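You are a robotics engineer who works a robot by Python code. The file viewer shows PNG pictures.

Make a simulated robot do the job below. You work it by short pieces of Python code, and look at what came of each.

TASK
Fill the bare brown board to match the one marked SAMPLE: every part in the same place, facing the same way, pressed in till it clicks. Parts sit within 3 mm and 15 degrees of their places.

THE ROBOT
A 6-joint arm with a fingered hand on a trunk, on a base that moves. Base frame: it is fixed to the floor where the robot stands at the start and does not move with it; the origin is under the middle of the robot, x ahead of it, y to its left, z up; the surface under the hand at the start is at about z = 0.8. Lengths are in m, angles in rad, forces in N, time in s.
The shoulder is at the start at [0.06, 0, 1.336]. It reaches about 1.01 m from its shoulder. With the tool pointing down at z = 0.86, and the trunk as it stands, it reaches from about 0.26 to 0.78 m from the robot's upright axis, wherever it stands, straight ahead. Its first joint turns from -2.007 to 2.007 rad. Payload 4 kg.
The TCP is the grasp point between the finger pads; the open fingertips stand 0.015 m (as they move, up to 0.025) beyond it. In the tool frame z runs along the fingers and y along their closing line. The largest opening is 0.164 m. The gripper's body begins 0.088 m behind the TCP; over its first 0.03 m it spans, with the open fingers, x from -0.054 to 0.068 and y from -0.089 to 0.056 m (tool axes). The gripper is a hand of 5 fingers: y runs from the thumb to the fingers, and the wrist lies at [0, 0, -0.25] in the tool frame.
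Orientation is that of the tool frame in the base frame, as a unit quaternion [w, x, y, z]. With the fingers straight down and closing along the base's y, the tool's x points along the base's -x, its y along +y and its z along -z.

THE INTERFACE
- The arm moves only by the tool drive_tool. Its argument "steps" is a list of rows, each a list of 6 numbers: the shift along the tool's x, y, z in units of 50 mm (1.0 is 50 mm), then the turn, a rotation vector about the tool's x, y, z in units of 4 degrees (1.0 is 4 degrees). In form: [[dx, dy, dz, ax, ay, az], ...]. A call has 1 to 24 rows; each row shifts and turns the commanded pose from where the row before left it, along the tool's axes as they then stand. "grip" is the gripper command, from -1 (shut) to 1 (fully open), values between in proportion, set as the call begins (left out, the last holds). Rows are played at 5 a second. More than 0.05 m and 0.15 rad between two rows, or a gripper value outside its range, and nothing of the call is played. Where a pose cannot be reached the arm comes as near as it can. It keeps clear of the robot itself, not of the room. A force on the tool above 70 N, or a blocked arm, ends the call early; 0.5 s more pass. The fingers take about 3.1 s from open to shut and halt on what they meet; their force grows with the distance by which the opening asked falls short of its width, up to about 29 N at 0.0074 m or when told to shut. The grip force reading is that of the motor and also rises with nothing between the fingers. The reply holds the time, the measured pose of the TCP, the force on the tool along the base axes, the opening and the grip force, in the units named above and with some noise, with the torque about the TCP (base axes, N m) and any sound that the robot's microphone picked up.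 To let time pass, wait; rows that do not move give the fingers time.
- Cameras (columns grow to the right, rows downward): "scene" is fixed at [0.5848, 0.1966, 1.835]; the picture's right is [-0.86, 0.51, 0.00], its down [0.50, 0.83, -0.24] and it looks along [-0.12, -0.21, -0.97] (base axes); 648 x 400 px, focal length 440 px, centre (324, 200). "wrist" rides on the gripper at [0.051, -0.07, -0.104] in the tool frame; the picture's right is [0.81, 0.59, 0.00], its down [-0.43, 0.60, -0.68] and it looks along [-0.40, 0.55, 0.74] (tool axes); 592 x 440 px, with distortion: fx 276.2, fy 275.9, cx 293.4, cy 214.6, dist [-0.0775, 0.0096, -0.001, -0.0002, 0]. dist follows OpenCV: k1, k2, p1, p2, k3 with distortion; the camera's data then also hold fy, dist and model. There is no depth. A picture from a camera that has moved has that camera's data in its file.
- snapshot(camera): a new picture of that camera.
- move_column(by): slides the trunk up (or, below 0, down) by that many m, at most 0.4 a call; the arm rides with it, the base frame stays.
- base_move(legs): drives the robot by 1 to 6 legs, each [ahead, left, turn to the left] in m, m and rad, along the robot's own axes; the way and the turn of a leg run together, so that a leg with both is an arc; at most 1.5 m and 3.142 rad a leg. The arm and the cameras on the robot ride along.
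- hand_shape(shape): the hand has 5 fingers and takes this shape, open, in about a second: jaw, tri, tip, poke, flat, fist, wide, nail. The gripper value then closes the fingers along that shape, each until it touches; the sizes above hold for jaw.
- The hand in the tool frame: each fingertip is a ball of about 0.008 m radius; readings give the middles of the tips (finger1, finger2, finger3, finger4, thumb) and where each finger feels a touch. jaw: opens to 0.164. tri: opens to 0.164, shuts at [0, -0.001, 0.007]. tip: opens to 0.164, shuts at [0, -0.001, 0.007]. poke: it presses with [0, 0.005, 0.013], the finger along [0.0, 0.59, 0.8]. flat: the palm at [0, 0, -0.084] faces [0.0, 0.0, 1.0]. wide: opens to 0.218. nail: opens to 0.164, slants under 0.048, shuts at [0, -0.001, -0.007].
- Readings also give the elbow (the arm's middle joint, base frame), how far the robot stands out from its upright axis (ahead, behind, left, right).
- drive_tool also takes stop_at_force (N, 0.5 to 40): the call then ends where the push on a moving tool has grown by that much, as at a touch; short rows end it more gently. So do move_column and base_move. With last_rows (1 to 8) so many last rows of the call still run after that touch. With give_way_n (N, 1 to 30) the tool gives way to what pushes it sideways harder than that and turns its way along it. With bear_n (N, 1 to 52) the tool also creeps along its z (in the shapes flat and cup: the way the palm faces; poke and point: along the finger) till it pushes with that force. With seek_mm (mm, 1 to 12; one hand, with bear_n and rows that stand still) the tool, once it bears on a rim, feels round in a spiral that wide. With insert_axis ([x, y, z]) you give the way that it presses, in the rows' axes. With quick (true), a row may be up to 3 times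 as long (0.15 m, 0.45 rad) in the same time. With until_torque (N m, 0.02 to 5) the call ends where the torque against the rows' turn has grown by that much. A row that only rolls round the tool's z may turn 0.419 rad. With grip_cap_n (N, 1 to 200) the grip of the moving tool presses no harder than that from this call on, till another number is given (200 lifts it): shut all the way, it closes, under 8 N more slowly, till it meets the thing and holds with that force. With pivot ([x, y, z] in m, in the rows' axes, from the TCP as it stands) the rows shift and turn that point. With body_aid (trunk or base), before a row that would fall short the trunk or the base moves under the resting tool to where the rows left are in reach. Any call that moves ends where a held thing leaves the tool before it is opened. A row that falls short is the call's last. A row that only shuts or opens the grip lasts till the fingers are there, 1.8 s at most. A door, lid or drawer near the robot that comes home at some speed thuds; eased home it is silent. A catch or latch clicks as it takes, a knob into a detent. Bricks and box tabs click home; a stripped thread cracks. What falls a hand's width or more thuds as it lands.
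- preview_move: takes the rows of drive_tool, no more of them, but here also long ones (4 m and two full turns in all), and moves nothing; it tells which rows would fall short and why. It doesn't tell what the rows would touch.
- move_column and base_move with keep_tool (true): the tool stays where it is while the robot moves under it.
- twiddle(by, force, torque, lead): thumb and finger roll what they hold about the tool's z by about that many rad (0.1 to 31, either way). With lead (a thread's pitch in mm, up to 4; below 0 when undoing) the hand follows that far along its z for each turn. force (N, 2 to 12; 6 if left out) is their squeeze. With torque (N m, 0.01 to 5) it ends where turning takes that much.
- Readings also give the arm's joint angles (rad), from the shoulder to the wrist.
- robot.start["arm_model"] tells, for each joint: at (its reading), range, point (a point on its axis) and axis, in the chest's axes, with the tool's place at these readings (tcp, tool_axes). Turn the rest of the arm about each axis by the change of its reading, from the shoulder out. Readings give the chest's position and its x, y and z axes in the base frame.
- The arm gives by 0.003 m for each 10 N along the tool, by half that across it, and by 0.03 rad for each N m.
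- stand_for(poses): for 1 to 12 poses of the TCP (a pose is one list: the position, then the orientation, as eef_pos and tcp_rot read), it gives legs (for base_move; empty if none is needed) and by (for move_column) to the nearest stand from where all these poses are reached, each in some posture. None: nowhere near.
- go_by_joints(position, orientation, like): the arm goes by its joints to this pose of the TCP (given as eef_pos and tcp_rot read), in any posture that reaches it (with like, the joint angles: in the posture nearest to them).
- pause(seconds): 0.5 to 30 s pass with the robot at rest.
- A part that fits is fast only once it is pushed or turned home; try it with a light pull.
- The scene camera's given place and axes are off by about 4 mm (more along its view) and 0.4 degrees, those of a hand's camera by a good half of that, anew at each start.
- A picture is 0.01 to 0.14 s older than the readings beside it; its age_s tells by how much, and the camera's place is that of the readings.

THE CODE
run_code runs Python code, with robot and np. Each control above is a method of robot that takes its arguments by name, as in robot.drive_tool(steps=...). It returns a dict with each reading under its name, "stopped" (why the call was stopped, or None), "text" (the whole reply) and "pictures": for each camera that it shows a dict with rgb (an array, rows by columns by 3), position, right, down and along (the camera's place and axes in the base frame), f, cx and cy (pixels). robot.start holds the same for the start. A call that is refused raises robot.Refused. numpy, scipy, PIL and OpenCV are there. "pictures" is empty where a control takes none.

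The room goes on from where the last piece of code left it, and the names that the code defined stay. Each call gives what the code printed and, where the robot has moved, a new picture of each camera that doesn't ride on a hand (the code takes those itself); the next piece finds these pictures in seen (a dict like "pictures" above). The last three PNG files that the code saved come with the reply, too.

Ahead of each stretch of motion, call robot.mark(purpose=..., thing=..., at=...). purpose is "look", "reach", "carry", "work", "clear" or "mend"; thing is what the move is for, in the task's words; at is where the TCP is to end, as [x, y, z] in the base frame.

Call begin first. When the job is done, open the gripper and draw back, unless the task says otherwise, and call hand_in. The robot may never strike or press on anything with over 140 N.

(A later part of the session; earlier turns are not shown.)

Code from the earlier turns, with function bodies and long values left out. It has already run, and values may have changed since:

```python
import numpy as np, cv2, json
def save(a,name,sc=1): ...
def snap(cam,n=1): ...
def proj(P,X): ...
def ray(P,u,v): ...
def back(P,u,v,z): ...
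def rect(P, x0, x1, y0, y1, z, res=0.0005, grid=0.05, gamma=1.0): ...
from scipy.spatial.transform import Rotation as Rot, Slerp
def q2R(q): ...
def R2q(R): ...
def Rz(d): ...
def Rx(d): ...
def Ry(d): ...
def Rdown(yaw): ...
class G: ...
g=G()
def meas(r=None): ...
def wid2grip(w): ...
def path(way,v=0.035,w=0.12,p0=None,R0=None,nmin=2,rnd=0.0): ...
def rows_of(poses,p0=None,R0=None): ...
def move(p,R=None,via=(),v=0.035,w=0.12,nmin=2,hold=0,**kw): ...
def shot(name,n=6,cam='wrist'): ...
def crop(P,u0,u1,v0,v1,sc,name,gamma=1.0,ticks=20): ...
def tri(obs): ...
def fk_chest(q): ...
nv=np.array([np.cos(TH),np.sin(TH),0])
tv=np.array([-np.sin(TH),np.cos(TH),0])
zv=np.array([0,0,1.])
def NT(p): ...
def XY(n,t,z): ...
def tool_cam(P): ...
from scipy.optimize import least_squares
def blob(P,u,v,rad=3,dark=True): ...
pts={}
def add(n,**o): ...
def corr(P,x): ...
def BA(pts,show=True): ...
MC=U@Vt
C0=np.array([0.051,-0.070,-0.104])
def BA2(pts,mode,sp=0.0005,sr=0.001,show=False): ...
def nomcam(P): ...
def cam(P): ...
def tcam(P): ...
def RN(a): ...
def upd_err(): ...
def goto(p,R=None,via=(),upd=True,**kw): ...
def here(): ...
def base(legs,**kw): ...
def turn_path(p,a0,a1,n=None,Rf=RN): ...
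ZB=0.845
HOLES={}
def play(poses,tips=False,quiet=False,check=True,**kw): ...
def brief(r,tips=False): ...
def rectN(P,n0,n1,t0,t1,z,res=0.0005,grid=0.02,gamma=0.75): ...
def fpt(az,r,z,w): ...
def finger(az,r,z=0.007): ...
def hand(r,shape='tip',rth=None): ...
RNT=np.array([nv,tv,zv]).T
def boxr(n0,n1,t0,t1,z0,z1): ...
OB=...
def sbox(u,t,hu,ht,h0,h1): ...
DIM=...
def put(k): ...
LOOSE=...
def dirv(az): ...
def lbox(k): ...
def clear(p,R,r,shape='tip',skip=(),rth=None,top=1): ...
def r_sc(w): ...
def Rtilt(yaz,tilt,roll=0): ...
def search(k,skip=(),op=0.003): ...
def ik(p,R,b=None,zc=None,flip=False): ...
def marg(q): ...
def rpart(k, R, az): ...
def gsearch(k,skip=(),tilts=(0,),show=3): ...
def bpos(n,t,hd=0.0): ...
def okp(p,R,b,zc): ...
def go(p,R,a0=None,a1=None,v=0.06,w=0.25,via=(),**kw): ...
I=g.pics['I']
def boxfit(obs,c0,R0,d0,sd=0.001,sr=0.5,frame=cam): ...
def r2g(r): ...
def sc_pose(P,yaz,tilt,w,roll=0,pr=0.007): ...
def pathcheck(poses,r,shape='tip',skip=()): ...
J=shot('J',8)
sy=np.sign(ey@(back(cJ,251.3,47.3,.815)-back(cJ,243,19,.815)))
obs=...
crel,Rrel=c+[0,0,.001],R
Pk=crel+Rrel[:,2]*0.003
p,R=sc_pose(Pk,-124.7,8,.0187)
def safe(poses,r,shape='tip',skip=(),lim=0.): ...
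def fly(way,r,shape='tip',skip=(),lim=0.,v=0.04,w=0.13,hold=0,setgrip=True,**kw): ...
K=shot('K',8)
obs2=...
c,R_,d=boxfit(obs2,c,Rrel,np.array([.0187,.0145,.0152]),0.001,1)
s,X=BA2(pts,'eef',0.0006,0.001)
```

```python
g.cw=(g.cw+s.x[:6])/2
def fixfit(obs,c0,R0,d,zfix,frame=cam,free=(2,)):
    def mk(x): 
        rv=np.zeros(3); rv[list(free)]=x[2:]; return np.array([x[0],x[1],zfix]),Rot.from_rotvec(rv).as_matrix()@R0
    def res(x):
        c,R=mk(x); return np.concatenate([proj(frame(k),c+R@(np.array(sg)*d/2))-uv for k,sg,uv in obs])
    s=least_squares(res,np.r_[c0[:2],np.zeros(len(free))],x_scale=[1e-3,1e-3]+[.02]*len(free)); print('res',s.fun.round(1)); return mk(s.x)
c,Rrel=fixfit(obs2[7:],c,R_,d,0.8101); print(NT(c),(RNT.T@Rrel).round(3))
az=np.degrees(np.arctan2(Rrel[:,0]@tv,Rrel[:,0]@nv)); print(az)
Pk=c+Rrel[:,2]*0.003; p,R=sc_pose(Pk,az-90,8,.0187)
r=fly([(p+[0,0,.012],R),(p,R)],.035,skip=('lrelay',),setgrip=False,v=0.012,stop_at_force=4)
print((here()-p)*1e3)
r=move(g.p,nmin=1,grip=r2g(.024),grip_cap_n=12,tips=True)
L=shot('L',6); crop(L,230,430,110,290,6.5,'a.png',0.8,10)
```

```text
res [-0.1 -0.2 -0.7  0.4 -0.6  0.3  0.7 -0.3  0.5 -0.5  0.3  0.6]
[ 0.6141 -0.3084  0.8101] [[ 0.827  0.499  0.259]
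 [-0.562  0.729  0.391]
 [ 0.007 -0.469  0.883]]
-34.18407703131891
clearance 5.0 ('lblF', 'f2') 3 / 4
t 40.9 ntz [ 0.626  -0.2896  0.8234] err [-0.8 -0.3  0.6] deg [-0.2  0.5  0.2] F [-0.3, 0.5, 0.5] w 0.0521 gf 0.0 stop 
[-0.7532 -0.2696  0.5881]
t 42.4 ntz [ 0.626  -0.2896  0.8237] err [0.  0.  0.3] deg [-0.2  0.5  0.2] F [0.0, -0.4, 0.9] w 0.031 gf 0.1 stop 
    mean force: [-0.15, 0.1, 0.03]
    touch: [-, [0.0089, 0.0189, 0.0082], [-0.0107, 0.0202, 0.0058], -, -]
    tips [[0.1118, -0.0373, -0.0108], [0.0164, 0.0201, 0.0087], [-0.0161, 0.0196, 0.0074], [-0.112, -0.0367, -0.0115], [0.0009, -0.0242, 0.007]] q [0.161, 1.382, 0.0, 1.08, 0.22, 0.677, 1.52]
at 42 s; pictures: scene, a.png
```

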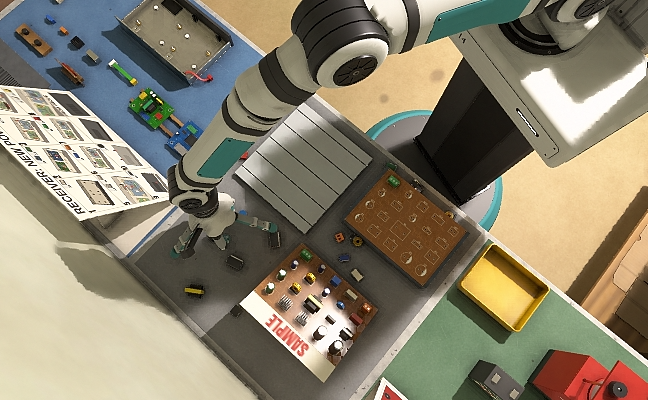

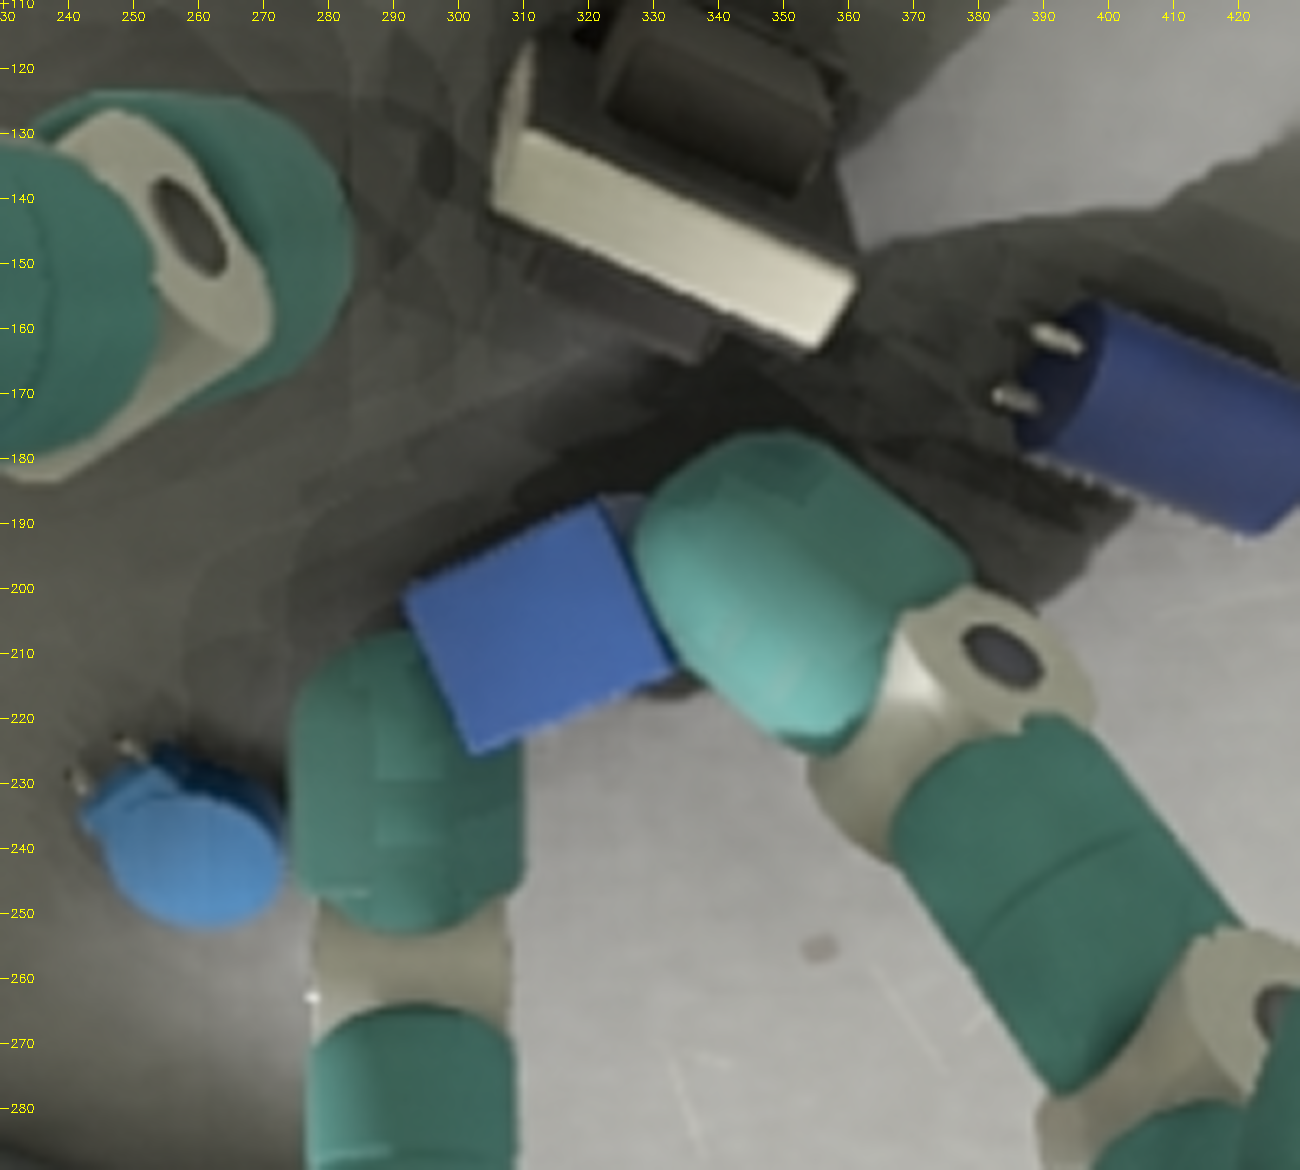

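```python
robot.mark(purpose='carry',thing='blue relay',at=list(XY(*HOLES['K18'][:2],.87)))
r=fly([(here()+[0,0,.06],g.R)],.024,skip=('lrelay',),grip=r2g(.021),v=0.02,tips=True)
M=shot('M',6); a=crop(L,280,350,170,240,11,None,0.8,5); b=crop(M,280,350,170,240,11,None,0.8,5); save(np.hstack([a,b]),'a.png')
```

```text
clearance 3.0 ('ltrS', 'th') 0 / 5
t 43.9 ntz [ 0.6267 -0.2884  0.8843] err [0.3 1.4 0.9] deg [-0.2  0.5  0.2] F [0.3, 0.1, 0.3] w 0.0267 gf 0.1 stop 
    touch: [-, [0.0109, 0.0181, 0.0071], [-0.009, 0.0194, 0.0077], -, -]
    tips [[0.11, -0.0362, -0.0073], [0.0157, 0.0185, 0.0085], [-0.0175, 0.0191, 0.0078], [-0.1128, -0.036, -0.0111], [-0.0002, -0.0209, 0.0063]] q [0.161, 1.236, 0.0, 1.199, 0.213, 0.705, 1.531]
at 44 s; pictures: scene, a.png
```

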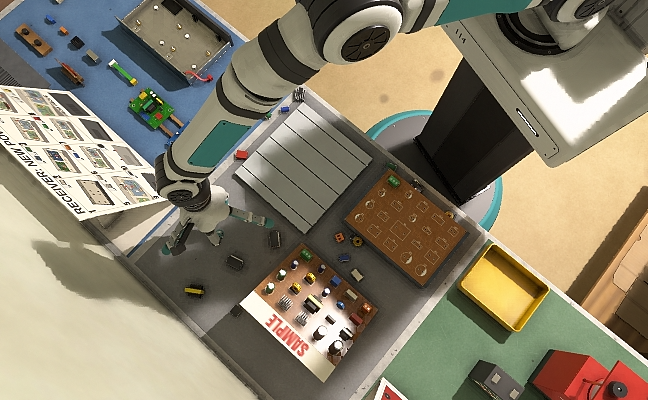

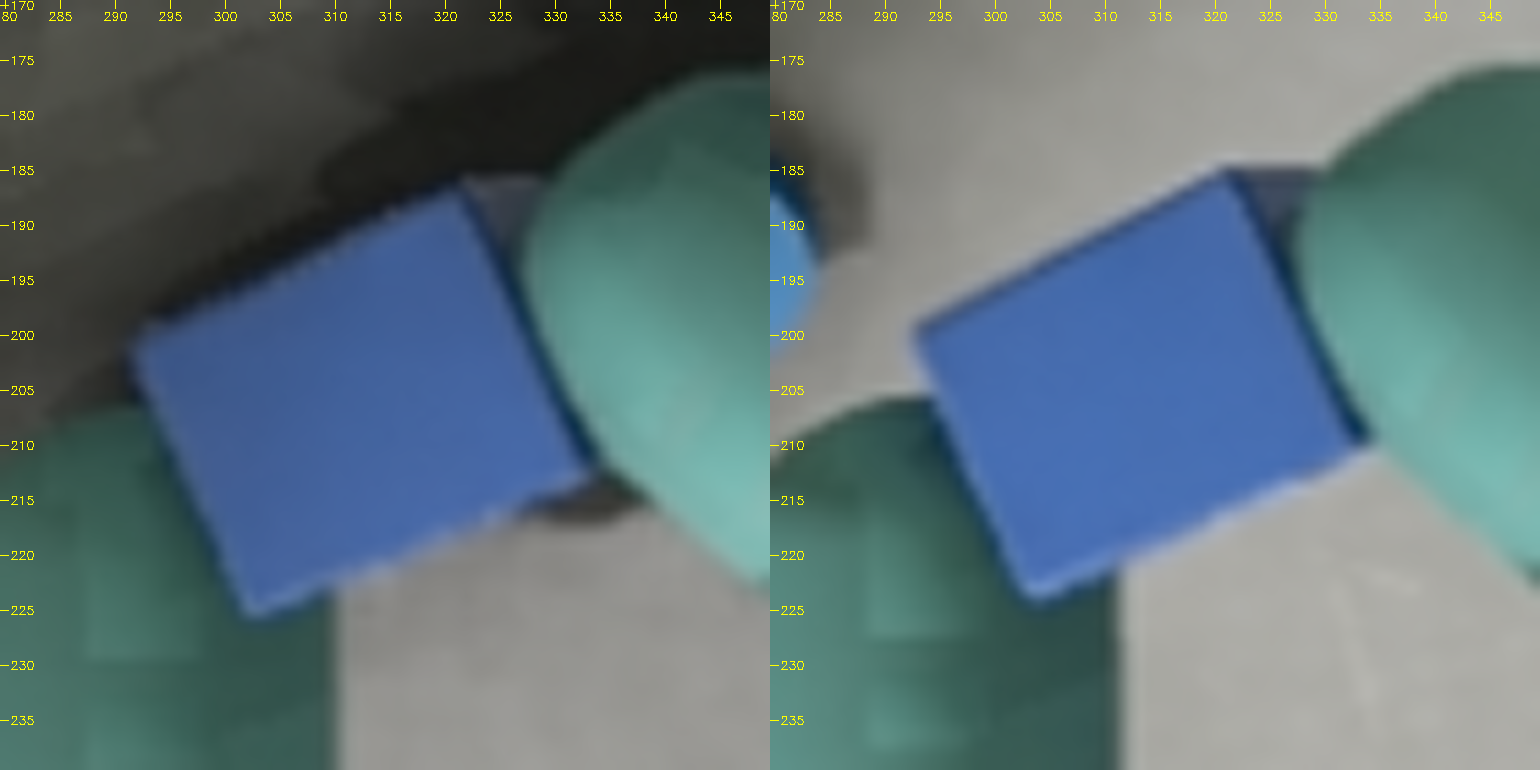

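```python
from scipy.ndimage import map_coordinates
def samp(P,uv): return np.stack([map_coordinates(P['avg'][...,i],[uv[...,1],uv[...,0]],order=1,mode='nearest') for i in range(3)],-1)
def box_edges(d):
    E=[]
    for ax in range(3):
        o=[i for i in range(3) if i!=ax]
        for s1 in(-1,1):
            for s2 in(-1,1):
                a=np.zeros(3);a[o[0]]=s1;a[o[1]]=s2;b=a.copy();a[ax]=-1;b[ax]=1
                n1=np.zeros(3);n1[o[0]]=s1;n2=np.zeros(3);n2[o[1]]=s2
                E.append((a*d/2,b*d/2,n1,n2))
    return E
def occluded(Cm,Xs,Hs):
    if Hs is None: return np.zeros(len(Xs),bool)
    D=Xs-Cm['position']; L=np.linalg.norm(D,axis=1); D=D/L[:,None]; V=Hs[:,:3]-Cm['position']; tt=D@V.T
    d2=(V**2).sum(1)[None]-tt**2
    return ((d2<(Hs[:,3]+.0025)**2)&(tt<L[:,None]+.001)).any(1)
def model_pts(Cm,c,R,mod,Hs=None,ns=12):
    kind,d=mod[0],np.array(mod[1]); eye=R.T@(Cm['position']-c); out=[]
    if kind=='box':
        for a,b,n1,n2 in box_edges(d):
            m=(a+b)/2; v=(eye-m)/np.linalg.norm(eye-m); f1,f2=n1@v,n2@v
            if max(f1,f2)<0.1 or (0<min(f1,f2)<0.1): continue
            for s in np.linspace(.12,.88,ns): out.append((a+(b-a)*s,(b-a)/np.linalg.norm(b-a)))
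    else:   # cylinder along local z (kind 'cyl') or local y ('cyly')
        Q=np.eye(3) if kind=='cyl' else np.array([[1,0,0],[0,0,1.],[0,-1,0]])
        e=Q.T@eye; rad=d[0]/2; hh=(d[2] if kind=='cyl' else d[1])/2; a0=np.arctan2(e[1],e[0]); da=np.arccos(min(1,rad/np.hypot(e[0],e[1])))
        for sg in(-1,1):
            a=a0+sg*da
            for s in np.linspace(-.8,.8,ns): out.append((Q@[rad*np.cos(a),rad*np.sin(a),s*hh],Q@[0,0,1.]))
            for a in np.linspace(0,2*np.pi,2*ns+4,endpoint=False):
                if sg*e[2]>hh+.01 or np.cos(a-a0)>np.cos(da)+.1: out.append((Q@[rad*np.cos(a),rad*np.sin(a),sg*hh],Q@[-np.sin(a),np.cos(a),0]))
    L=np.array([o[0] for o in out]);T=np.array([o[1] for o in out]); ok=~occluded(Cm,c+L@R.T,Hs)
    return L[ok],T[ok]
def edgefit(views,c,R,mod,sp=(.002,.002,.002),sr=(.1,.1,.1),axes=np.eye(3),rng=(3,2,1.5),show=None,off=np.zeros(3),sd=1e-6,mask=None,gamma=.7):
    """views: list of (camera, finger spheres); priors along the columns of axes"""
    c0,R0=np.array(c),R; x=np.zeros(9); d0=np.array(mod[1],float)
    mk=lambda x:(c0+axes@x[:3],Rot.from_rotvec(axes@x[3:6]).as_matrix()@R0)
    sc=lambda x:(1+x[6:]/d0) if mod[0]=='box' else (1+np.array([x[6]/d0[0],x[6]/d0[0],x[8]/d0[2]]) if mod[0]=='cyl' else 1+np.array([x[6]/d0[0],x[7]/d0[1],x[6]/d0[0]]))
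    for rg in rng:
        c,R=mk(x); data=[]
        for Cm,Hs in views:
            L,T=model_pts(Cm,c+R@off,R,mod,Hs); W=c+(L*sc(x)+off)@R.T; uv=proj(Cm,W); tg=proj(Cm,W+T@R.T*1e-4)-uv; tg/=np.linalg.norm(tg,axis=1)[:,None]; nn=tg[:,::-1]*[1,-1]
            ss=np.arange(-rg,rg+.01,.25); q=uv[:,None]+nn[:,None]*ss[None,:,None]
            gr=np.linalg.norm(sum(samp(Cm,q+nn[:,None]*.6+tg[:,None]*k)-samp(Cm,q-nn[:,None]*.6+tg[:,None]*k) for k in(-1,0,1)),axis=2)/3
            j=gr.argmax(1); ok=(j>0)&(j<len(ss)-1)&(gr.max(1)>7)
            if mask is not None: ok&=mask(L)
            data.append((Cm,L[ok],q[np.arange(len(j)),j][ok],nn[ok]))
        def res(x):
            c,R=mk(x); return np.concatenate([((proj(Cm,c+(L*sc(x)+off)@R.T)-q)*nn).sum(1)/.6 for Cm,L,q,nn in data]+[x[:3]/sp,x[3:6]/sr,x[6:]/sd])
        s=least_squares(res,x,loss='soft_l1',x_scale=[1e-3]*3+[.02]*3+[1e-3]*3); x=s.x
    c,R=mk(x); sdv=np.sqrt(np.diag(np.linalg.inv(s.jac.T@s.jac)))
    print('fit d',(x[:3]*1e3).round(1),'rot',np.degrees(x[3:6]).round(1),'sd',(sdv[:3]*1e3).round(1),np.degrees(sdv[3:6]).round(1),'n',len(s.fun)-9,'rms',round(float(np.sqrt(np.mean(s.fun[:-9]**2))*.6),2),'dims',(d0*sc(x)*1e3).round(1))
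    if show:
        ims=[]
        for Cm,L,q,nn in data:
            u,v=proj(Cm,c).round().astype(int); hw=int(np.clip(np.abs(proj(Cm,c+(L+off)@R.T)-[u,v]).max()+14,24,70)); u=int(np.clip(u,hw,Cm['avg'].shape[1]-hw)); v=int(np.clip(v,hw,Cm['avg'].shape[0]-hw)); k=int(760//(2*hw))
            a=crop(Cm,u-hw,u+hw,v-hw,v+hw,k,None,gamma,10)
            for pt in q: cv2.circle(a,tuple(((pt-[u-hw,v-hw]+.5)*k).astype(int).tolist()),2,(255,60,60),-1)
            for pt in proj(Cm,c+(model_pts(Cm,c+R@off,R,mod,None,25)[0]*sc(x)+off)@R.T): cv2.circle(a,tuple(((pt-[u-hw,v-hw]+.5)*k).astype(int).tolist()),1,(255,255,0),-1)
            ims.append(cv2.copyMakeBorder(a,0,760-a.shape[0],0,760-a.shape[1],0))
        save(np.hstack(ims),show)
    return c,R
def tips_model(P):
    T=np.array(P['r']['fingertips']); F=[]
    for x,y,z in T: F.append(finger(np.degrees(np.arctan2(y,x)),np.hypot(x,y),z))
    return np.vstack(F)
def tview(k): return (tcam(k),tips_model(g.pics[k]))
def wview(k):
    n_=nomcam(g.pics[k]); Hs=tips_model(g.pics[k]); Hs[:,:3]=n_['pt']+Hs[:,:3]@n_['Rt'].T; return (cam(k),Hs)
nL=nomcam(L); ct=nL['Rt'].T@(c-nL['pt']); Rt_=nL['Rt'].T@Rrel; print(ct*1e3,Rt_.round(2))
ct2=ct+[0,-.003,0]; ct2[0]=0
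ch,Rh=edgefit([tview('M')],ct2,Rt_,('box',[.0185,.0144,.0152]),sp=(.001,.004,.001),sr=(.2,.05,.05),rng=(5,3,1.5),show='a.png'); print(ch*1e3,Rh.round(3))
```

```text
[ 0.6638 23.8644 10.4876] [[ 1.    0.01 -0.01]
 [ 0.   -0.81 -0.58]
 [-0.01  0.58 -0.81]]
fit d [ 1.4 -2.5 -0.4] rot [-2.5 -0.1  1.1] sd [0.4 0.7 0.8] [4.3 1.5 1.2] n 48 rms 0.44 dims [18.5 14.4 15.2]
[ 1.3923 18.4044 10.1184] [[ 1.     0.023  0.003]
 [ 0.02  -0.785 -0.619]
 [-0.012  0.619 -0.786]]
at 44 s; pictures: a.png
```

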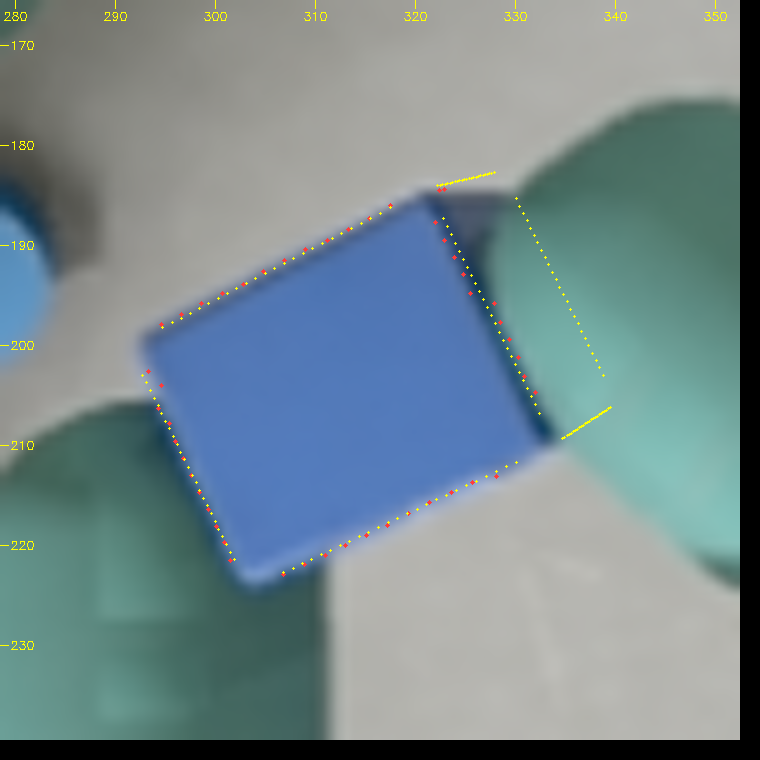

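```python
def manfit(Cm,c0,R0,d,corners,onedge=(),sp=(.001,.004,.001),sr=(.3,.05,.05)):
    d=np.array(d); mk=lambda x:(c0+x[:3],Rot.from_rotvec(x[3:6]).as_matrix()@R0)
    def res(x):
        c,R=mk(x); f=lambda sg:proj(Cm,c+R@(np.array(sg)*d/2)); r=[(f(sg)-uv)/.4 for sg,uv in corners]
        for s1,s2,uv in onedge:
            a,b=f(s1),f(s2); t=(b-a)/np.linalg.norm(b-a); r.append([((np.array(uv)-a)@[t[1],-t[0]])/.3])
        return np.concatenate(r+[x[:3]/sp,x[3:]/sr])
    s=least_squares(res,np.zeros(6),x_scale=[1e-3]*3+[.02]*3); print('res',s.fun.round(1),'d',(s.x[:3]*1e3).round(1),np.degrees(s.x[3:]).round(1)); return mk(s.x)
ch,Rh=manfit(tcam('M'),ch,Rh,[.0187,.0145,.0152],[((1,1,1),(321.3,184.3)),((-1,1,1),(292.2,199.5)),((-1,-1,1),(303,224.7)),((1,-1,1),(333.3,210.3))],[((1,1,1),(1,1,-1),(329,184.2))])
print(ch*1e3,Rh.round(3))
def ins_pose(k,ch,Rh,h,flip=False,lift=0.):
    """part axes: x along the pin line, z toward its top"""
    xw=tv*(-1 if flip else 1); Rw=np.array([xw,np.cross(zv,xw),zv]).T; R=Rw@Rh.T
    return XY(HOLES[k][0],HOLES[k][1],ZB+h/2+lift)-R@ch,R
p,R=ins_pose('K18',ch,Rh,.0152); print(NT(p),(RNT.T@R).round(2),clear(p,R,.0245,top=3),ik(p,R))
```

```text
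res [ 0.5 -0.1 -0.4  0.7 -0.2 -0.6  0.  -0.1  0.   0.1  0.2  0.  -0.3  0.8 -0.5] d [0.1 0.9 0. ] [-5.3  2.4 -1.5]
[ 1.4912 19.2667 10.1545] [[ 0.999  0.031 -0.045]
 [-0.008 -0.726 -0.688]
 [-0.054  0.687 -0.724]]
[0.2775 0.0286 0.8733] [[-0.03  0.73 -0.69]
 [ 1.   -0.01 -0.05]
 [-0.04 -0.69 -0.72]] [(np.float64(3.0), 'holder', 'f2'), (np.float64(42.7), 'lhsF', 'f3'), (np.float64(45.6), 'bJ20', 'f4')] [-0.4733  1.126   0.      1.9147  0.0769  0.8612  0.0761]
at 44 s; pictures: none, as the robot has not moved
```

```python
def holelist(): return [(k,s,XY(n,t+s*pt/2,ZB)) for k,(n,t,pt) in HOLES.items() for s in(-1,1)]
def board_off(name,target,show=None,verbose=True):
    Cm,Hs=wview(name); res=.0001; hw=45; yy,xx=np.mgrid[-hw:hw+1,-hw:hw+1]*res; out=[]
    ty,tx=np.mgrid[-20:21,-20:21]*res; rr=np.hypot(tx,ty); tm=(np.where(rr<.0011,-1.,np.where(rr<.0019,1.,0))).astype(np.float32); tm=cv2.GaussianBlur(tm,(0,0),2.5)
    Hb=Hs.copy(); Hb[:,3]+=.002
    for k,s,Xh in holelist():
        if 'b'+k in OB: continue
        uv=proj(Cm,Xh)
        if not(8<uv[0]<584 and 8<uv[1]<335) or (Xh-Cm['position'])@Cm['along']<0 or occluded(Cm,Xh[None],Hb)[0]: continue
        pa=samp(Cm,proj(Cm,Xh+yy[...,None]*nv+xx[...,None]*tv))[...,1:].sum(-1).astype(np.float32)
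        m=cv2.matchTemplate(pa,tm,cv2.TM_CCOEFF_NORMED); i,j=np.unravel_index(m.argmax(),m.shape)
        if m.max()>.6: out.append((k,s,np.array([i-25,j-25])*res,m.max(),np.hypot(*(NT(Xh)[:2]-HOLES[target][:2]))))
    o=np.array([x[2] for x in out]); med=np.median(o,0); ok=np.linalg.norm(o-med,axis=1)<.0012
    w=ok/(np.array([x[4] for x in out])+.02)**2; off=(o*w[:,None]).sum(0)/w.sum()
    if verbose: print('board offset mm',(off*1e3).round(2),[(x[0],x[1],(x[2]*1e3).round(1).tolist()) for x in sorted(out,key=lambda x:x[4])[:8]])
    return XY(off[0],off[1],0)
for k in('F','G','H','H3'): board_off(k,'J20')
robot.mark(purpose='carry',thing='blue relay',at=list(p))
p0=here(); way=[(p0+(p+[0,0,.05]-p0)*.33+[0,0,.03],Rtilt(-85,18)),(p0+(p+[0,0,.05]-p0)*.66+[0,0,.03],Rtilt(-42,30)),(p+[0,0,.05],R),(p+[0,0,.012],R)]
r=fly(way,.0245,skip=('lrelay',),setgrip=False,v=0.045,w=0.14,tips=True)
N=shot('N',6); crop(N,130,470,0,370,4.2,'a.png',0.8,10); do=board_off('N','K18')
```

```text
board offset mm [0.87 1.18] [('C15', -1, [0.7, 0.8]), ('C10', 1, [0.7, 0.8]), ('L9', -1, [1.0, 1.1]), ('L9', 1, [1.1, 1.0]), ('T8', -1, [0.8, 1.3]), ('T8', 1, [1.0, 1.5]), ('Q4', 1, [1.0, 1.1]), ('Q3', -1, [0.9, 1.6])]
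board offset mm [0.54 1.99] [('C15', 1, [0.5, 1.8]), ('C15', -1, [0.6, 1.7]), ('C10', 1, [0.5, 1.9]), ('L9', -1, [0.7, 2.1]), ('L9', 1, [0.8, 2.0]), ('T8', -1, [0.5, 2.2]), ('T8', 1, [0.5, 2.5]), ('Q4', 1, [0.6, 2.3])]
board offset mm [0.12 1.4 ] [('C15', -1, [0.1, 1.1]), ('C10', 1, [0.0, 1.2]), ('L9', -1, [0.3, 1.3]), ('L9', 1, [0.3, 1.1]), ('T8', -1, [0.0, 1.3]), ('T8', 1, [0.1, 1.6]), ('Q4', 1, [0.1, 1.3]), ('V12', -1, [0.2, 2.0])]
board offset mm [-0.2   1.58] [('C15', -1, [-0.3, 1.2]), ('C10', 1, [-0.3, 1.2]), ('L9', -1, [0.0, 1.5]), ('L9', 1, [0.1, 1.3]), ('T8', -1, [-0.3, 1.7]), ('T8', 1, [-0.1, 2.0]), ('Q4', 1, [0.0, 1.6]), ('V12', -1, [-0.2, 2.5])]
clearance 15.0 ('holder', 'f2') 18 / 19
t 49.2 ntz [0.2764 0.0271 0.8856] err [-0.6 -1.8  0.3] deg [-0.1 -0.   0.3] F [0.6, -0.1, 0.7] w 0.027 gf 0.0 stop 
    touch: [-, [0.0094, 0.0173, 0.0064], [-0.0087, 0.0169, 0.0067], -, -]
    tips [[0.1126, -0.0379, -0.0099], [0.0139, 0.017, 0.0077], [-0.0139, 0.0171, 0.0071], [-0.1119, -0.0368, -0.01], [-0.0002, -0.0209, 0.0063]] q [-0.475, 1.086, 0.0, 1.944, 0.073, 0.867, 0.079]
board offset mm [1.22 2.42] [('F17', -1, [1.1, 2.5]), ('C13', -1, [1.2, 2.5]), ('T8', -1, [1.5, 2.3]), ('C15', -1, [1.5, 1.8])]
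at 49 s; pictures: scene, a.png
```

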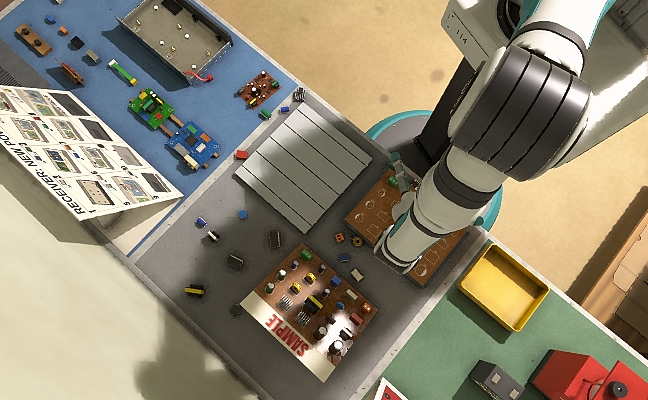

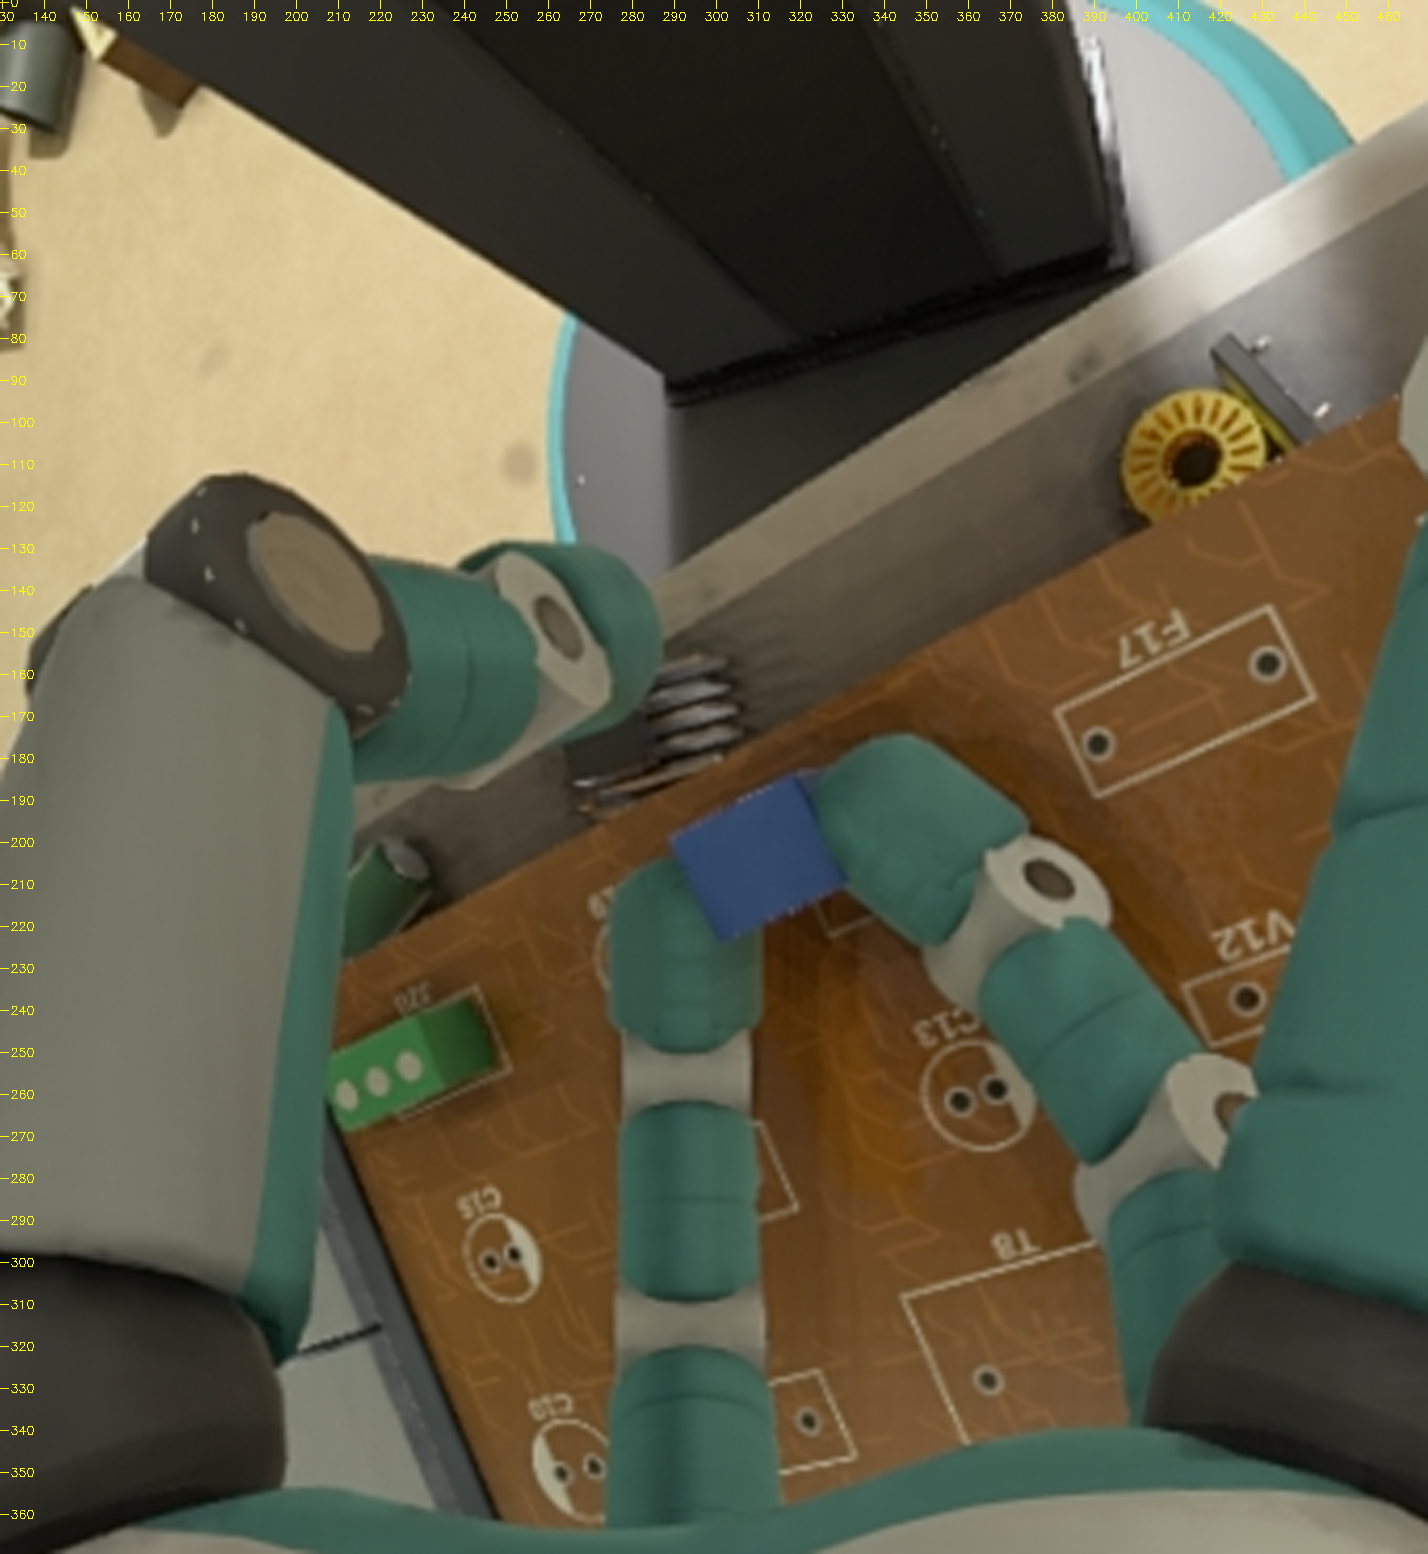

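```python
ch,Rh=edgefit([tview('N')],ch+[-.001,-.001,0],Rh,('box',[.0187,.0145,.0152]),sp=(.002,.003,.001),sr=(.04,.03,.05),rng=(4,2,1.5),show='a.png'); print(ch*1e3,Rh.round(3))
```

```text
fit d [ 0.  -0.4  0.5] rot [ 0.7  1.1 -1.3] sd [0.6 0.7 1. ] [2.1 1.3 1.1] n 30 rms 0.28 dims [18.7 14.5 15.2]
[ 0.5293 17.9075 10.6815] [[ 0.997  0.027 -0.074]
 [-0.03  -0.735 -0.677]
 [-0.073  0.677 -0.732]]
at 49 s; pictures: a.png
```

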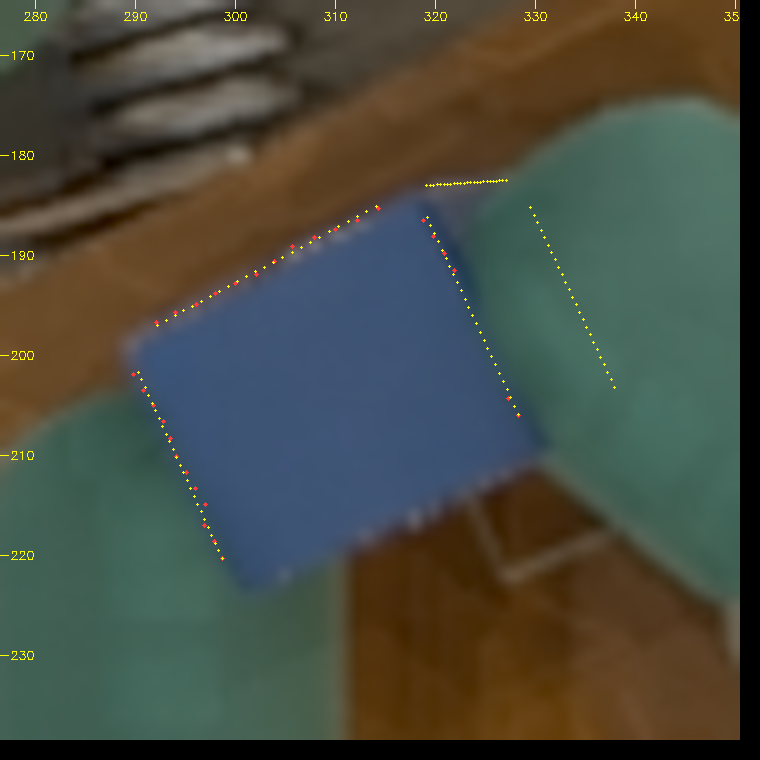

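```python
def descend(p,R,f=7,over=0.005,first=0.006):
    r=goto(p-[0,0,over],R,via=[(p+[0,0,first],R)],v=0.002,w=0.03,stop_at_force=f,upd=False)
    print('vs seat (n,t,z mm)',(NT(meas()[0]-p)*1e3).round(1))
    if r['stopped']: g.R=R
    return r
Rh2=Rot.from_rotvec([0,-np.radians(1.5),0]).as_matrix()@Rh
p,R=ins_pose('K18',ch,Rh2,.0152); p=p+do
robot.mark(purpose='work',thing='blue relay',at=list(p))
r=descend(p,R)
O=shot('O',6); crop(O,260,400,160,280,8,'a.png',0.8,10); board_off('O','K18')
```

```text
t 52.0 ntz [0.2799 0.0315 0.8708] err [  2.    5.3 -14.8] deg [-0.2 -0.7 -1. ] F [-1.2, 0.1, 0.3] w 0.027 gf 0.1 stop stopped in row 12: the force on the tool changed by as much 
    touch: [-, [0.009, 0.0172, 0.0091], [-0.0098, 0.0166, 0.007], -, -]
    heard: snap
vs seat (n,t,z mm) [ 0.2 -0.8 -1.8]
board offset mm [0.9  1.61] [('F17', -1, [1.0, 1.4]), ('C13', -1, [0.8, 1.8]), ('C19', -1, [1.0, 1.6]), ('T8', -1, [0.6, 1.8])]
at 52 s; pictures: scene, a.png
```

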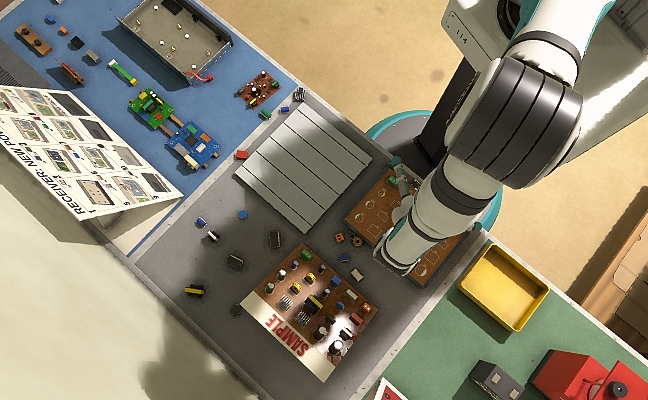

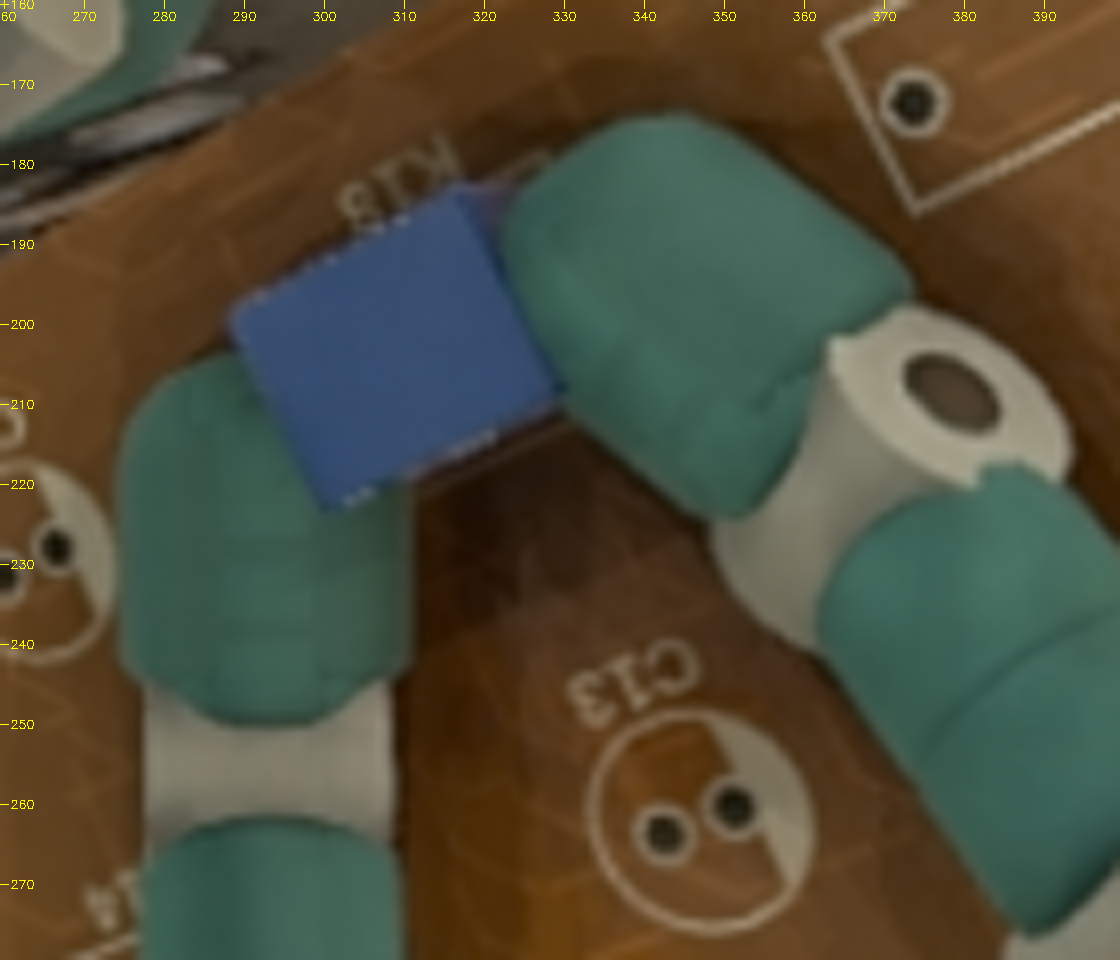

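```python
def pull(thing,f=3.0):
    robot.mark(purpose='work',thing=thing,at=list(here()+[0,0,.002])); z0=meas()[0][2]
    r=move(g.p+[0,0,0.004],v=0.0012,stop_at_force=f); print('pull: rose mm',round((meas()[0][2]-z0)*1e3,1),'held' if r['stopped'] else 'NOT STOPPED'); return r
r=pull('blue relay')
O2=shot('O2',4); crop(O2,260,400,160,280,6,'a.png',0.8,10)
cK=cam('K'); c0=back(cK,402,155,.8058); a=back(cK,385,148,.8058)-back(cK,418,163,.8058); a/=np.linalg.norm(a); print(NT(c0),a@RNT)
def lieR(a): a=np.array([a[0],a[1],0.])/np.hypot(a[0],a[1]); return np.array([np.cross(zv,-a),zv,-a]).T   # part z to its top, part y up
cb,Rb_=edgefit([wview('K')],c0,lieR(a),('cyl',[.0115,.0115,.021]),sp=(.003,.003,.0001),sr=(.001,.001,.2),sd=.002,rng=(4,2,1.5),show='b.png'); print(NT(cb),Rb_[:,2]@RNT)
```

```text
t 53.2 ntz [0.279  0.0323 0.8726] err [-1.1  0.4  1.8] deg [0.1 0.2 0.2] F [0.3, -0.8, -0.8] w 0.027 gf 0.0 stop stopped in row 4: the force on the tool changed by as much a
    touch: [-, [0.0097, 0.0184, 0.0093], [-0.0092, 0.0177, 0.0071], -, -]
pull: rose mm 1.8 held
[ 0.6518 -0.343   0.8058] [0.0336 0.9994 0.    ]
fit d [-0.6  0.1 -0. ] rot [-0.  -0.   2.8] sd [0.1 0.1 0.1] [0.1 0.1 0.7] n 61 rms 0.48 dims [13.2 13.2 19.9]
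[ 0.6512 -0.3427  0.8058] [ 0.0152 -0.9999  0.0001]
at 53 s; pictures: scene, a.png, b.png
```

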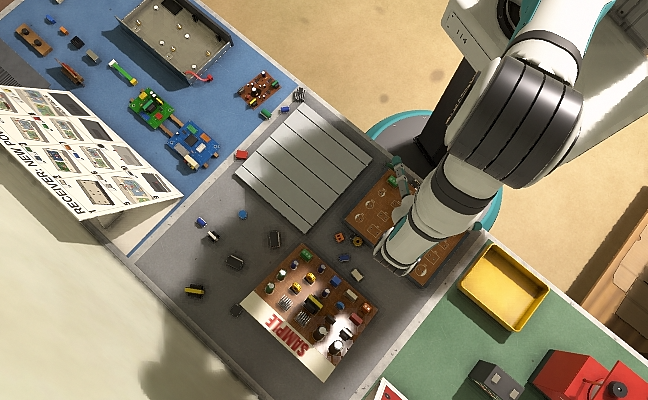

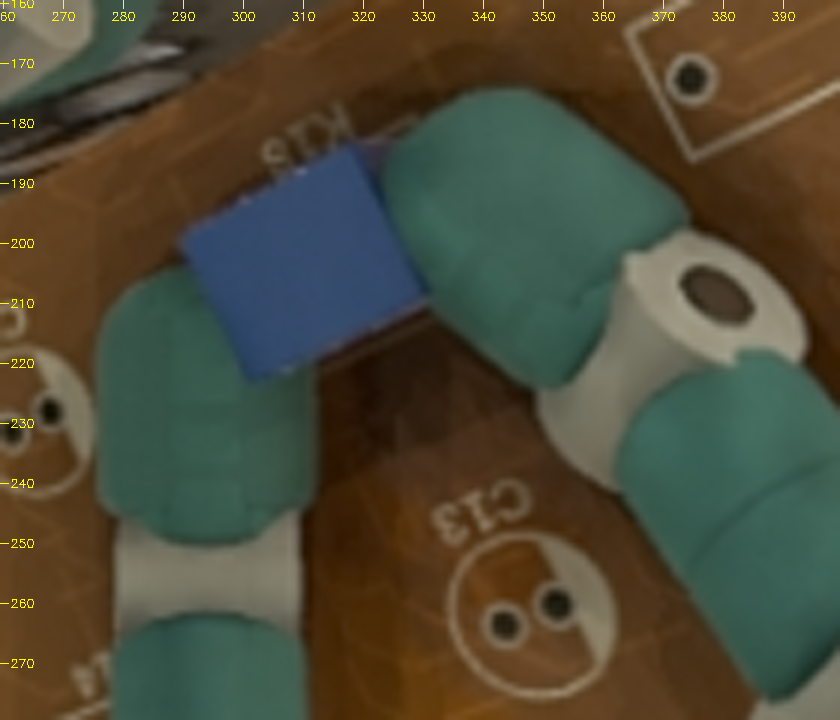

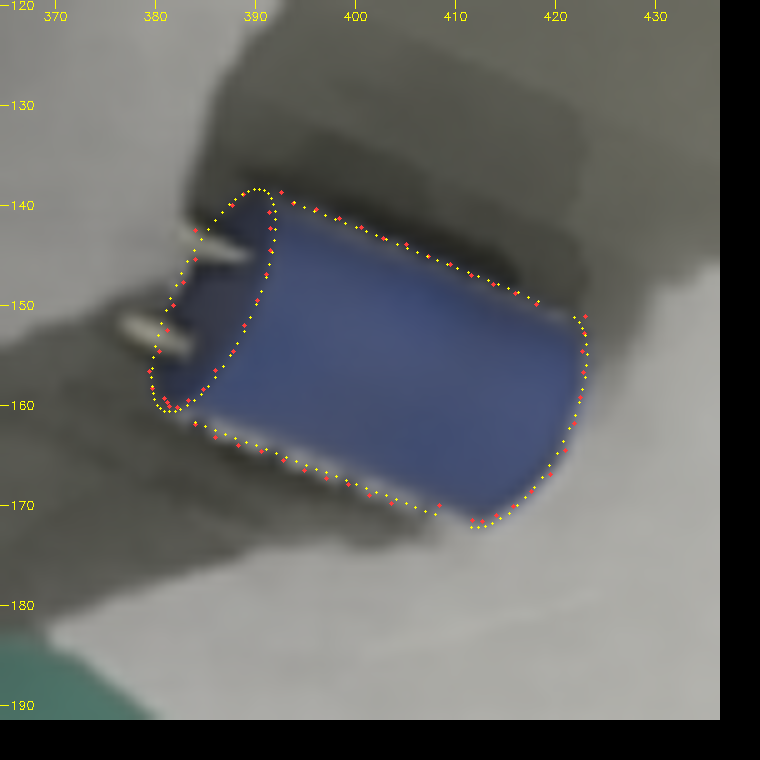

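```python
for k in('C19','C15','C13'): DIM[k]=(12.5,12.5,20)
DIM['K18']=(18.7,14.5,15.2); OB.pop('lrelay'); LOOSE.pop('relay')
def rc(w): return (w/2+.008)/.588
def scp(P,R,r): return np.array(P)-R@np.array([0,.809*r,.007])
def release(thing,k,r_open,up=0.05):
    robot.mark(purpose='clear',thing=thing,at=list(here()+[0,0,up]))
    p=g.p-g.R[:,1]*.004+[0,0,.001]
    ps=[(g.p-g.R[:,1]*.002,g.R),(p,g.R),(p+[0,0,.001],g.R)]+path([(p+[0,0,up],g.R)],v=.02,p0=p+[0,0,.001])
    r=play(ps,grip=r2g(r_open)); upd_err()
    if k: put(k)
    return r
r=release('blue relay','K18',.033)
LOOSE['blF']=('C19',.6512,-.3427,90.9); OB['lblF']=lbox('blF')
Pk=XY(.6512,-.3437,.8095); R=Rtilt(90.9,17); p=scp(Pk,R,rc(.0125)-.001); ro=rc(.0125)+.005
print(clear(p,R,ro,skip=('lblF',),top=3),ik(p,R))
robot.mark(purpose='reach',thing='blue capacitor',at=list(p))
p0=here(); r=fly([((p0+p)/2+[0,0,.07],Rtilt(45,28)),(p+[0,0,.06],R),(p+[0,0,.025],R)],ro,v=.048,w=.14)
Q=shot('Q',6)
cb,Rb_=edgefit([wview('Q')],XY(.6512,-.3427,.80625),lieR(dirv(90.9)),('cyl',[.0128,.0128,.020]),sp=(.003,.003,.0001),sr=(.001,.001,.2),rng=(6,3,1.5),show='b.png'); print(NT(cb),Rb_[:,2]@RNT)
```

```text
t 55.1 ntz [0.2767 0.0324 0.9267] err [0.6 0.2 0.4] deg [-0.1  0.   0.2] F [-0.3, -0.4, -0.3] w 0.0511 gf 0.1 stop 
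    touch: [-, [0.0089, 0.0312, 0.0085], [-0.0104, 0.0311, 0.0081], -, -]
    heard: pop
[(np.float64(2.8), 'card', 'th'), (np.float64(3.1), 'table', 'f2'), (np.float64(9.2), 'ltrS', 'f3')] [ 0.094   1.4959  0.      0.8765 -0.4317  0.6918 -1.6672]
clearance 2.8 ('card', 'th') 13 / 14
t 58.8 ntz [ 0.6521 -0.3589  0.845 ] err [ 0.4  0.9 -1.7] deg [-0.2  0.2  0.1] F [-0.3, -0.2, -1.0] w 0.0427 gf 0.1 stop 
fit d [-1.3 -0.3 -0. ] rot [-0.  -0.   0.2] sd [0.1 0.1 0.1] [0.1 0.1 1.1] n 32 rms 0.46 dims [12.8 12.8 20. ]
[ 0.6499 -0.3426  0.8062] [ 0.0195 -0.9998  0.    ]
at 59 s; pictures: scene, b.png
```

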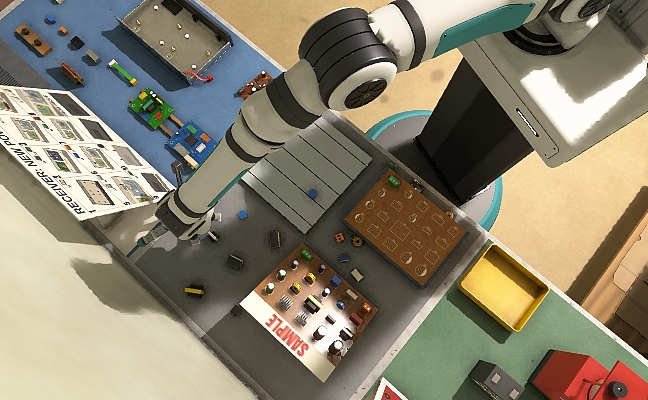

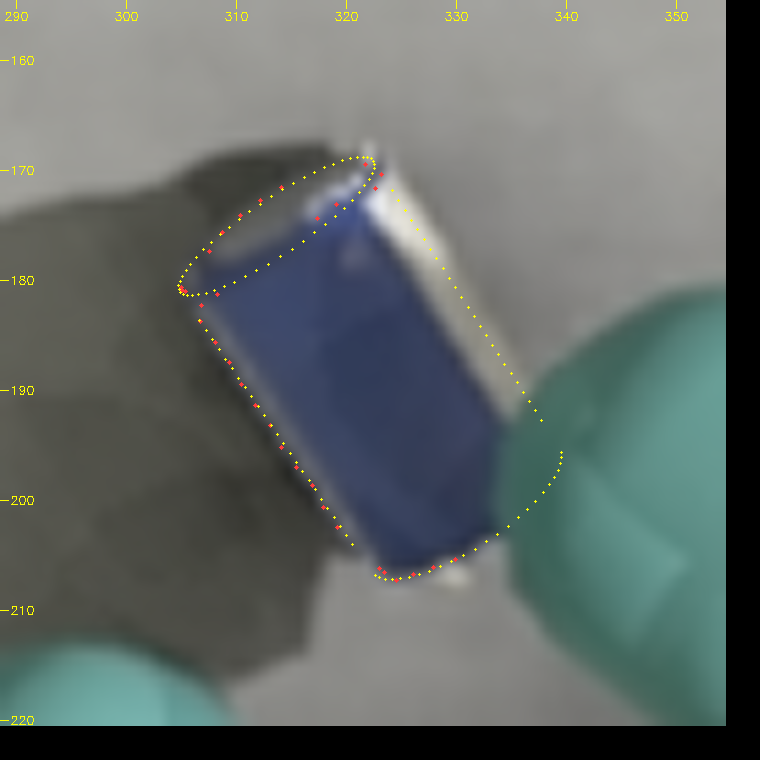

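```python
OB.pop('bK18'); SQ=shot('SQ',10,'scene'); crop(SQ,295,331,176,212,22,'a.png',0.9,2)
pr=back(cam('SQ'),313,194,.82); print(NT(pr)); OB['lrelay']=(pr,RNT,np.array([.013,.013,.01]))
a=-Rb_[:,2]; az=np.degrees(np.arctan2(a@tv,a@nv)); R=Rtilt(az,17); Pk=np.r_[(cb-a*.001)[:2],.8095]; p=scp(Pk,R,rc(.0125)-.001)
r=fly([(p+[0,0,.012],R),(p,R)],ro,skip=('lblF',),setgrip=False,v=.012,stop_at_force=3); print((NT(here()-p)*1e3).round(1))
r=move(g.p,nmin=1,grip=r2g(rc(.0125)-.005),tips=True)
Q2=shot('Q2',4); crop(Q2,260,400,140,260,7,'b.png',0.8,10)
```

```text
[ 0.4247 -0.1839  0.82  ]
clearance 2.9 ('card', 'th') 1 / 4
t 60.2 ntz [ 0.6516 -0.3592  0.8235] err [1.2 0.7 1.8] deg [-0.2  0.2 -0.1] F [0.3, 0.4, -0.9] w 0.0431 gf 0.0 stop 
    touch: [-, [0.0124, 0.0252, 0.0168], [-0.0121, 0.0252, 0.0157], -, -]
[1.4 0.3 1.8]
t 61.7 ntz [ 0.6515 -0.3592  0.8232] err [-0.1  0.  -0.3] deg [-0.2  0.2 -0.1] F [-0.6, 0.4, 0.3] w 0.0225 gf 0.1 stop 
    mean force: [-0.15, -0.15, 0.13]
    touch: [-, [0.0058, 0.0123, 0.0066], [-0.0064, 0.0116, 0.007], -, -]
    tips [[0.1054, -0.034, -0.005], [0.0124, 0.0113, 0.005], [-0.0123, 0.0116, 0.0048], [-0.1061, -0.0338, -0.0057], [0.0, -0.0122, 0.0025]] q [0.089, 1.484, 0.0, 0.894, -0.436, 0.689, -1.66]
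at 62 s; pictures: scene, a.png, b.png
```

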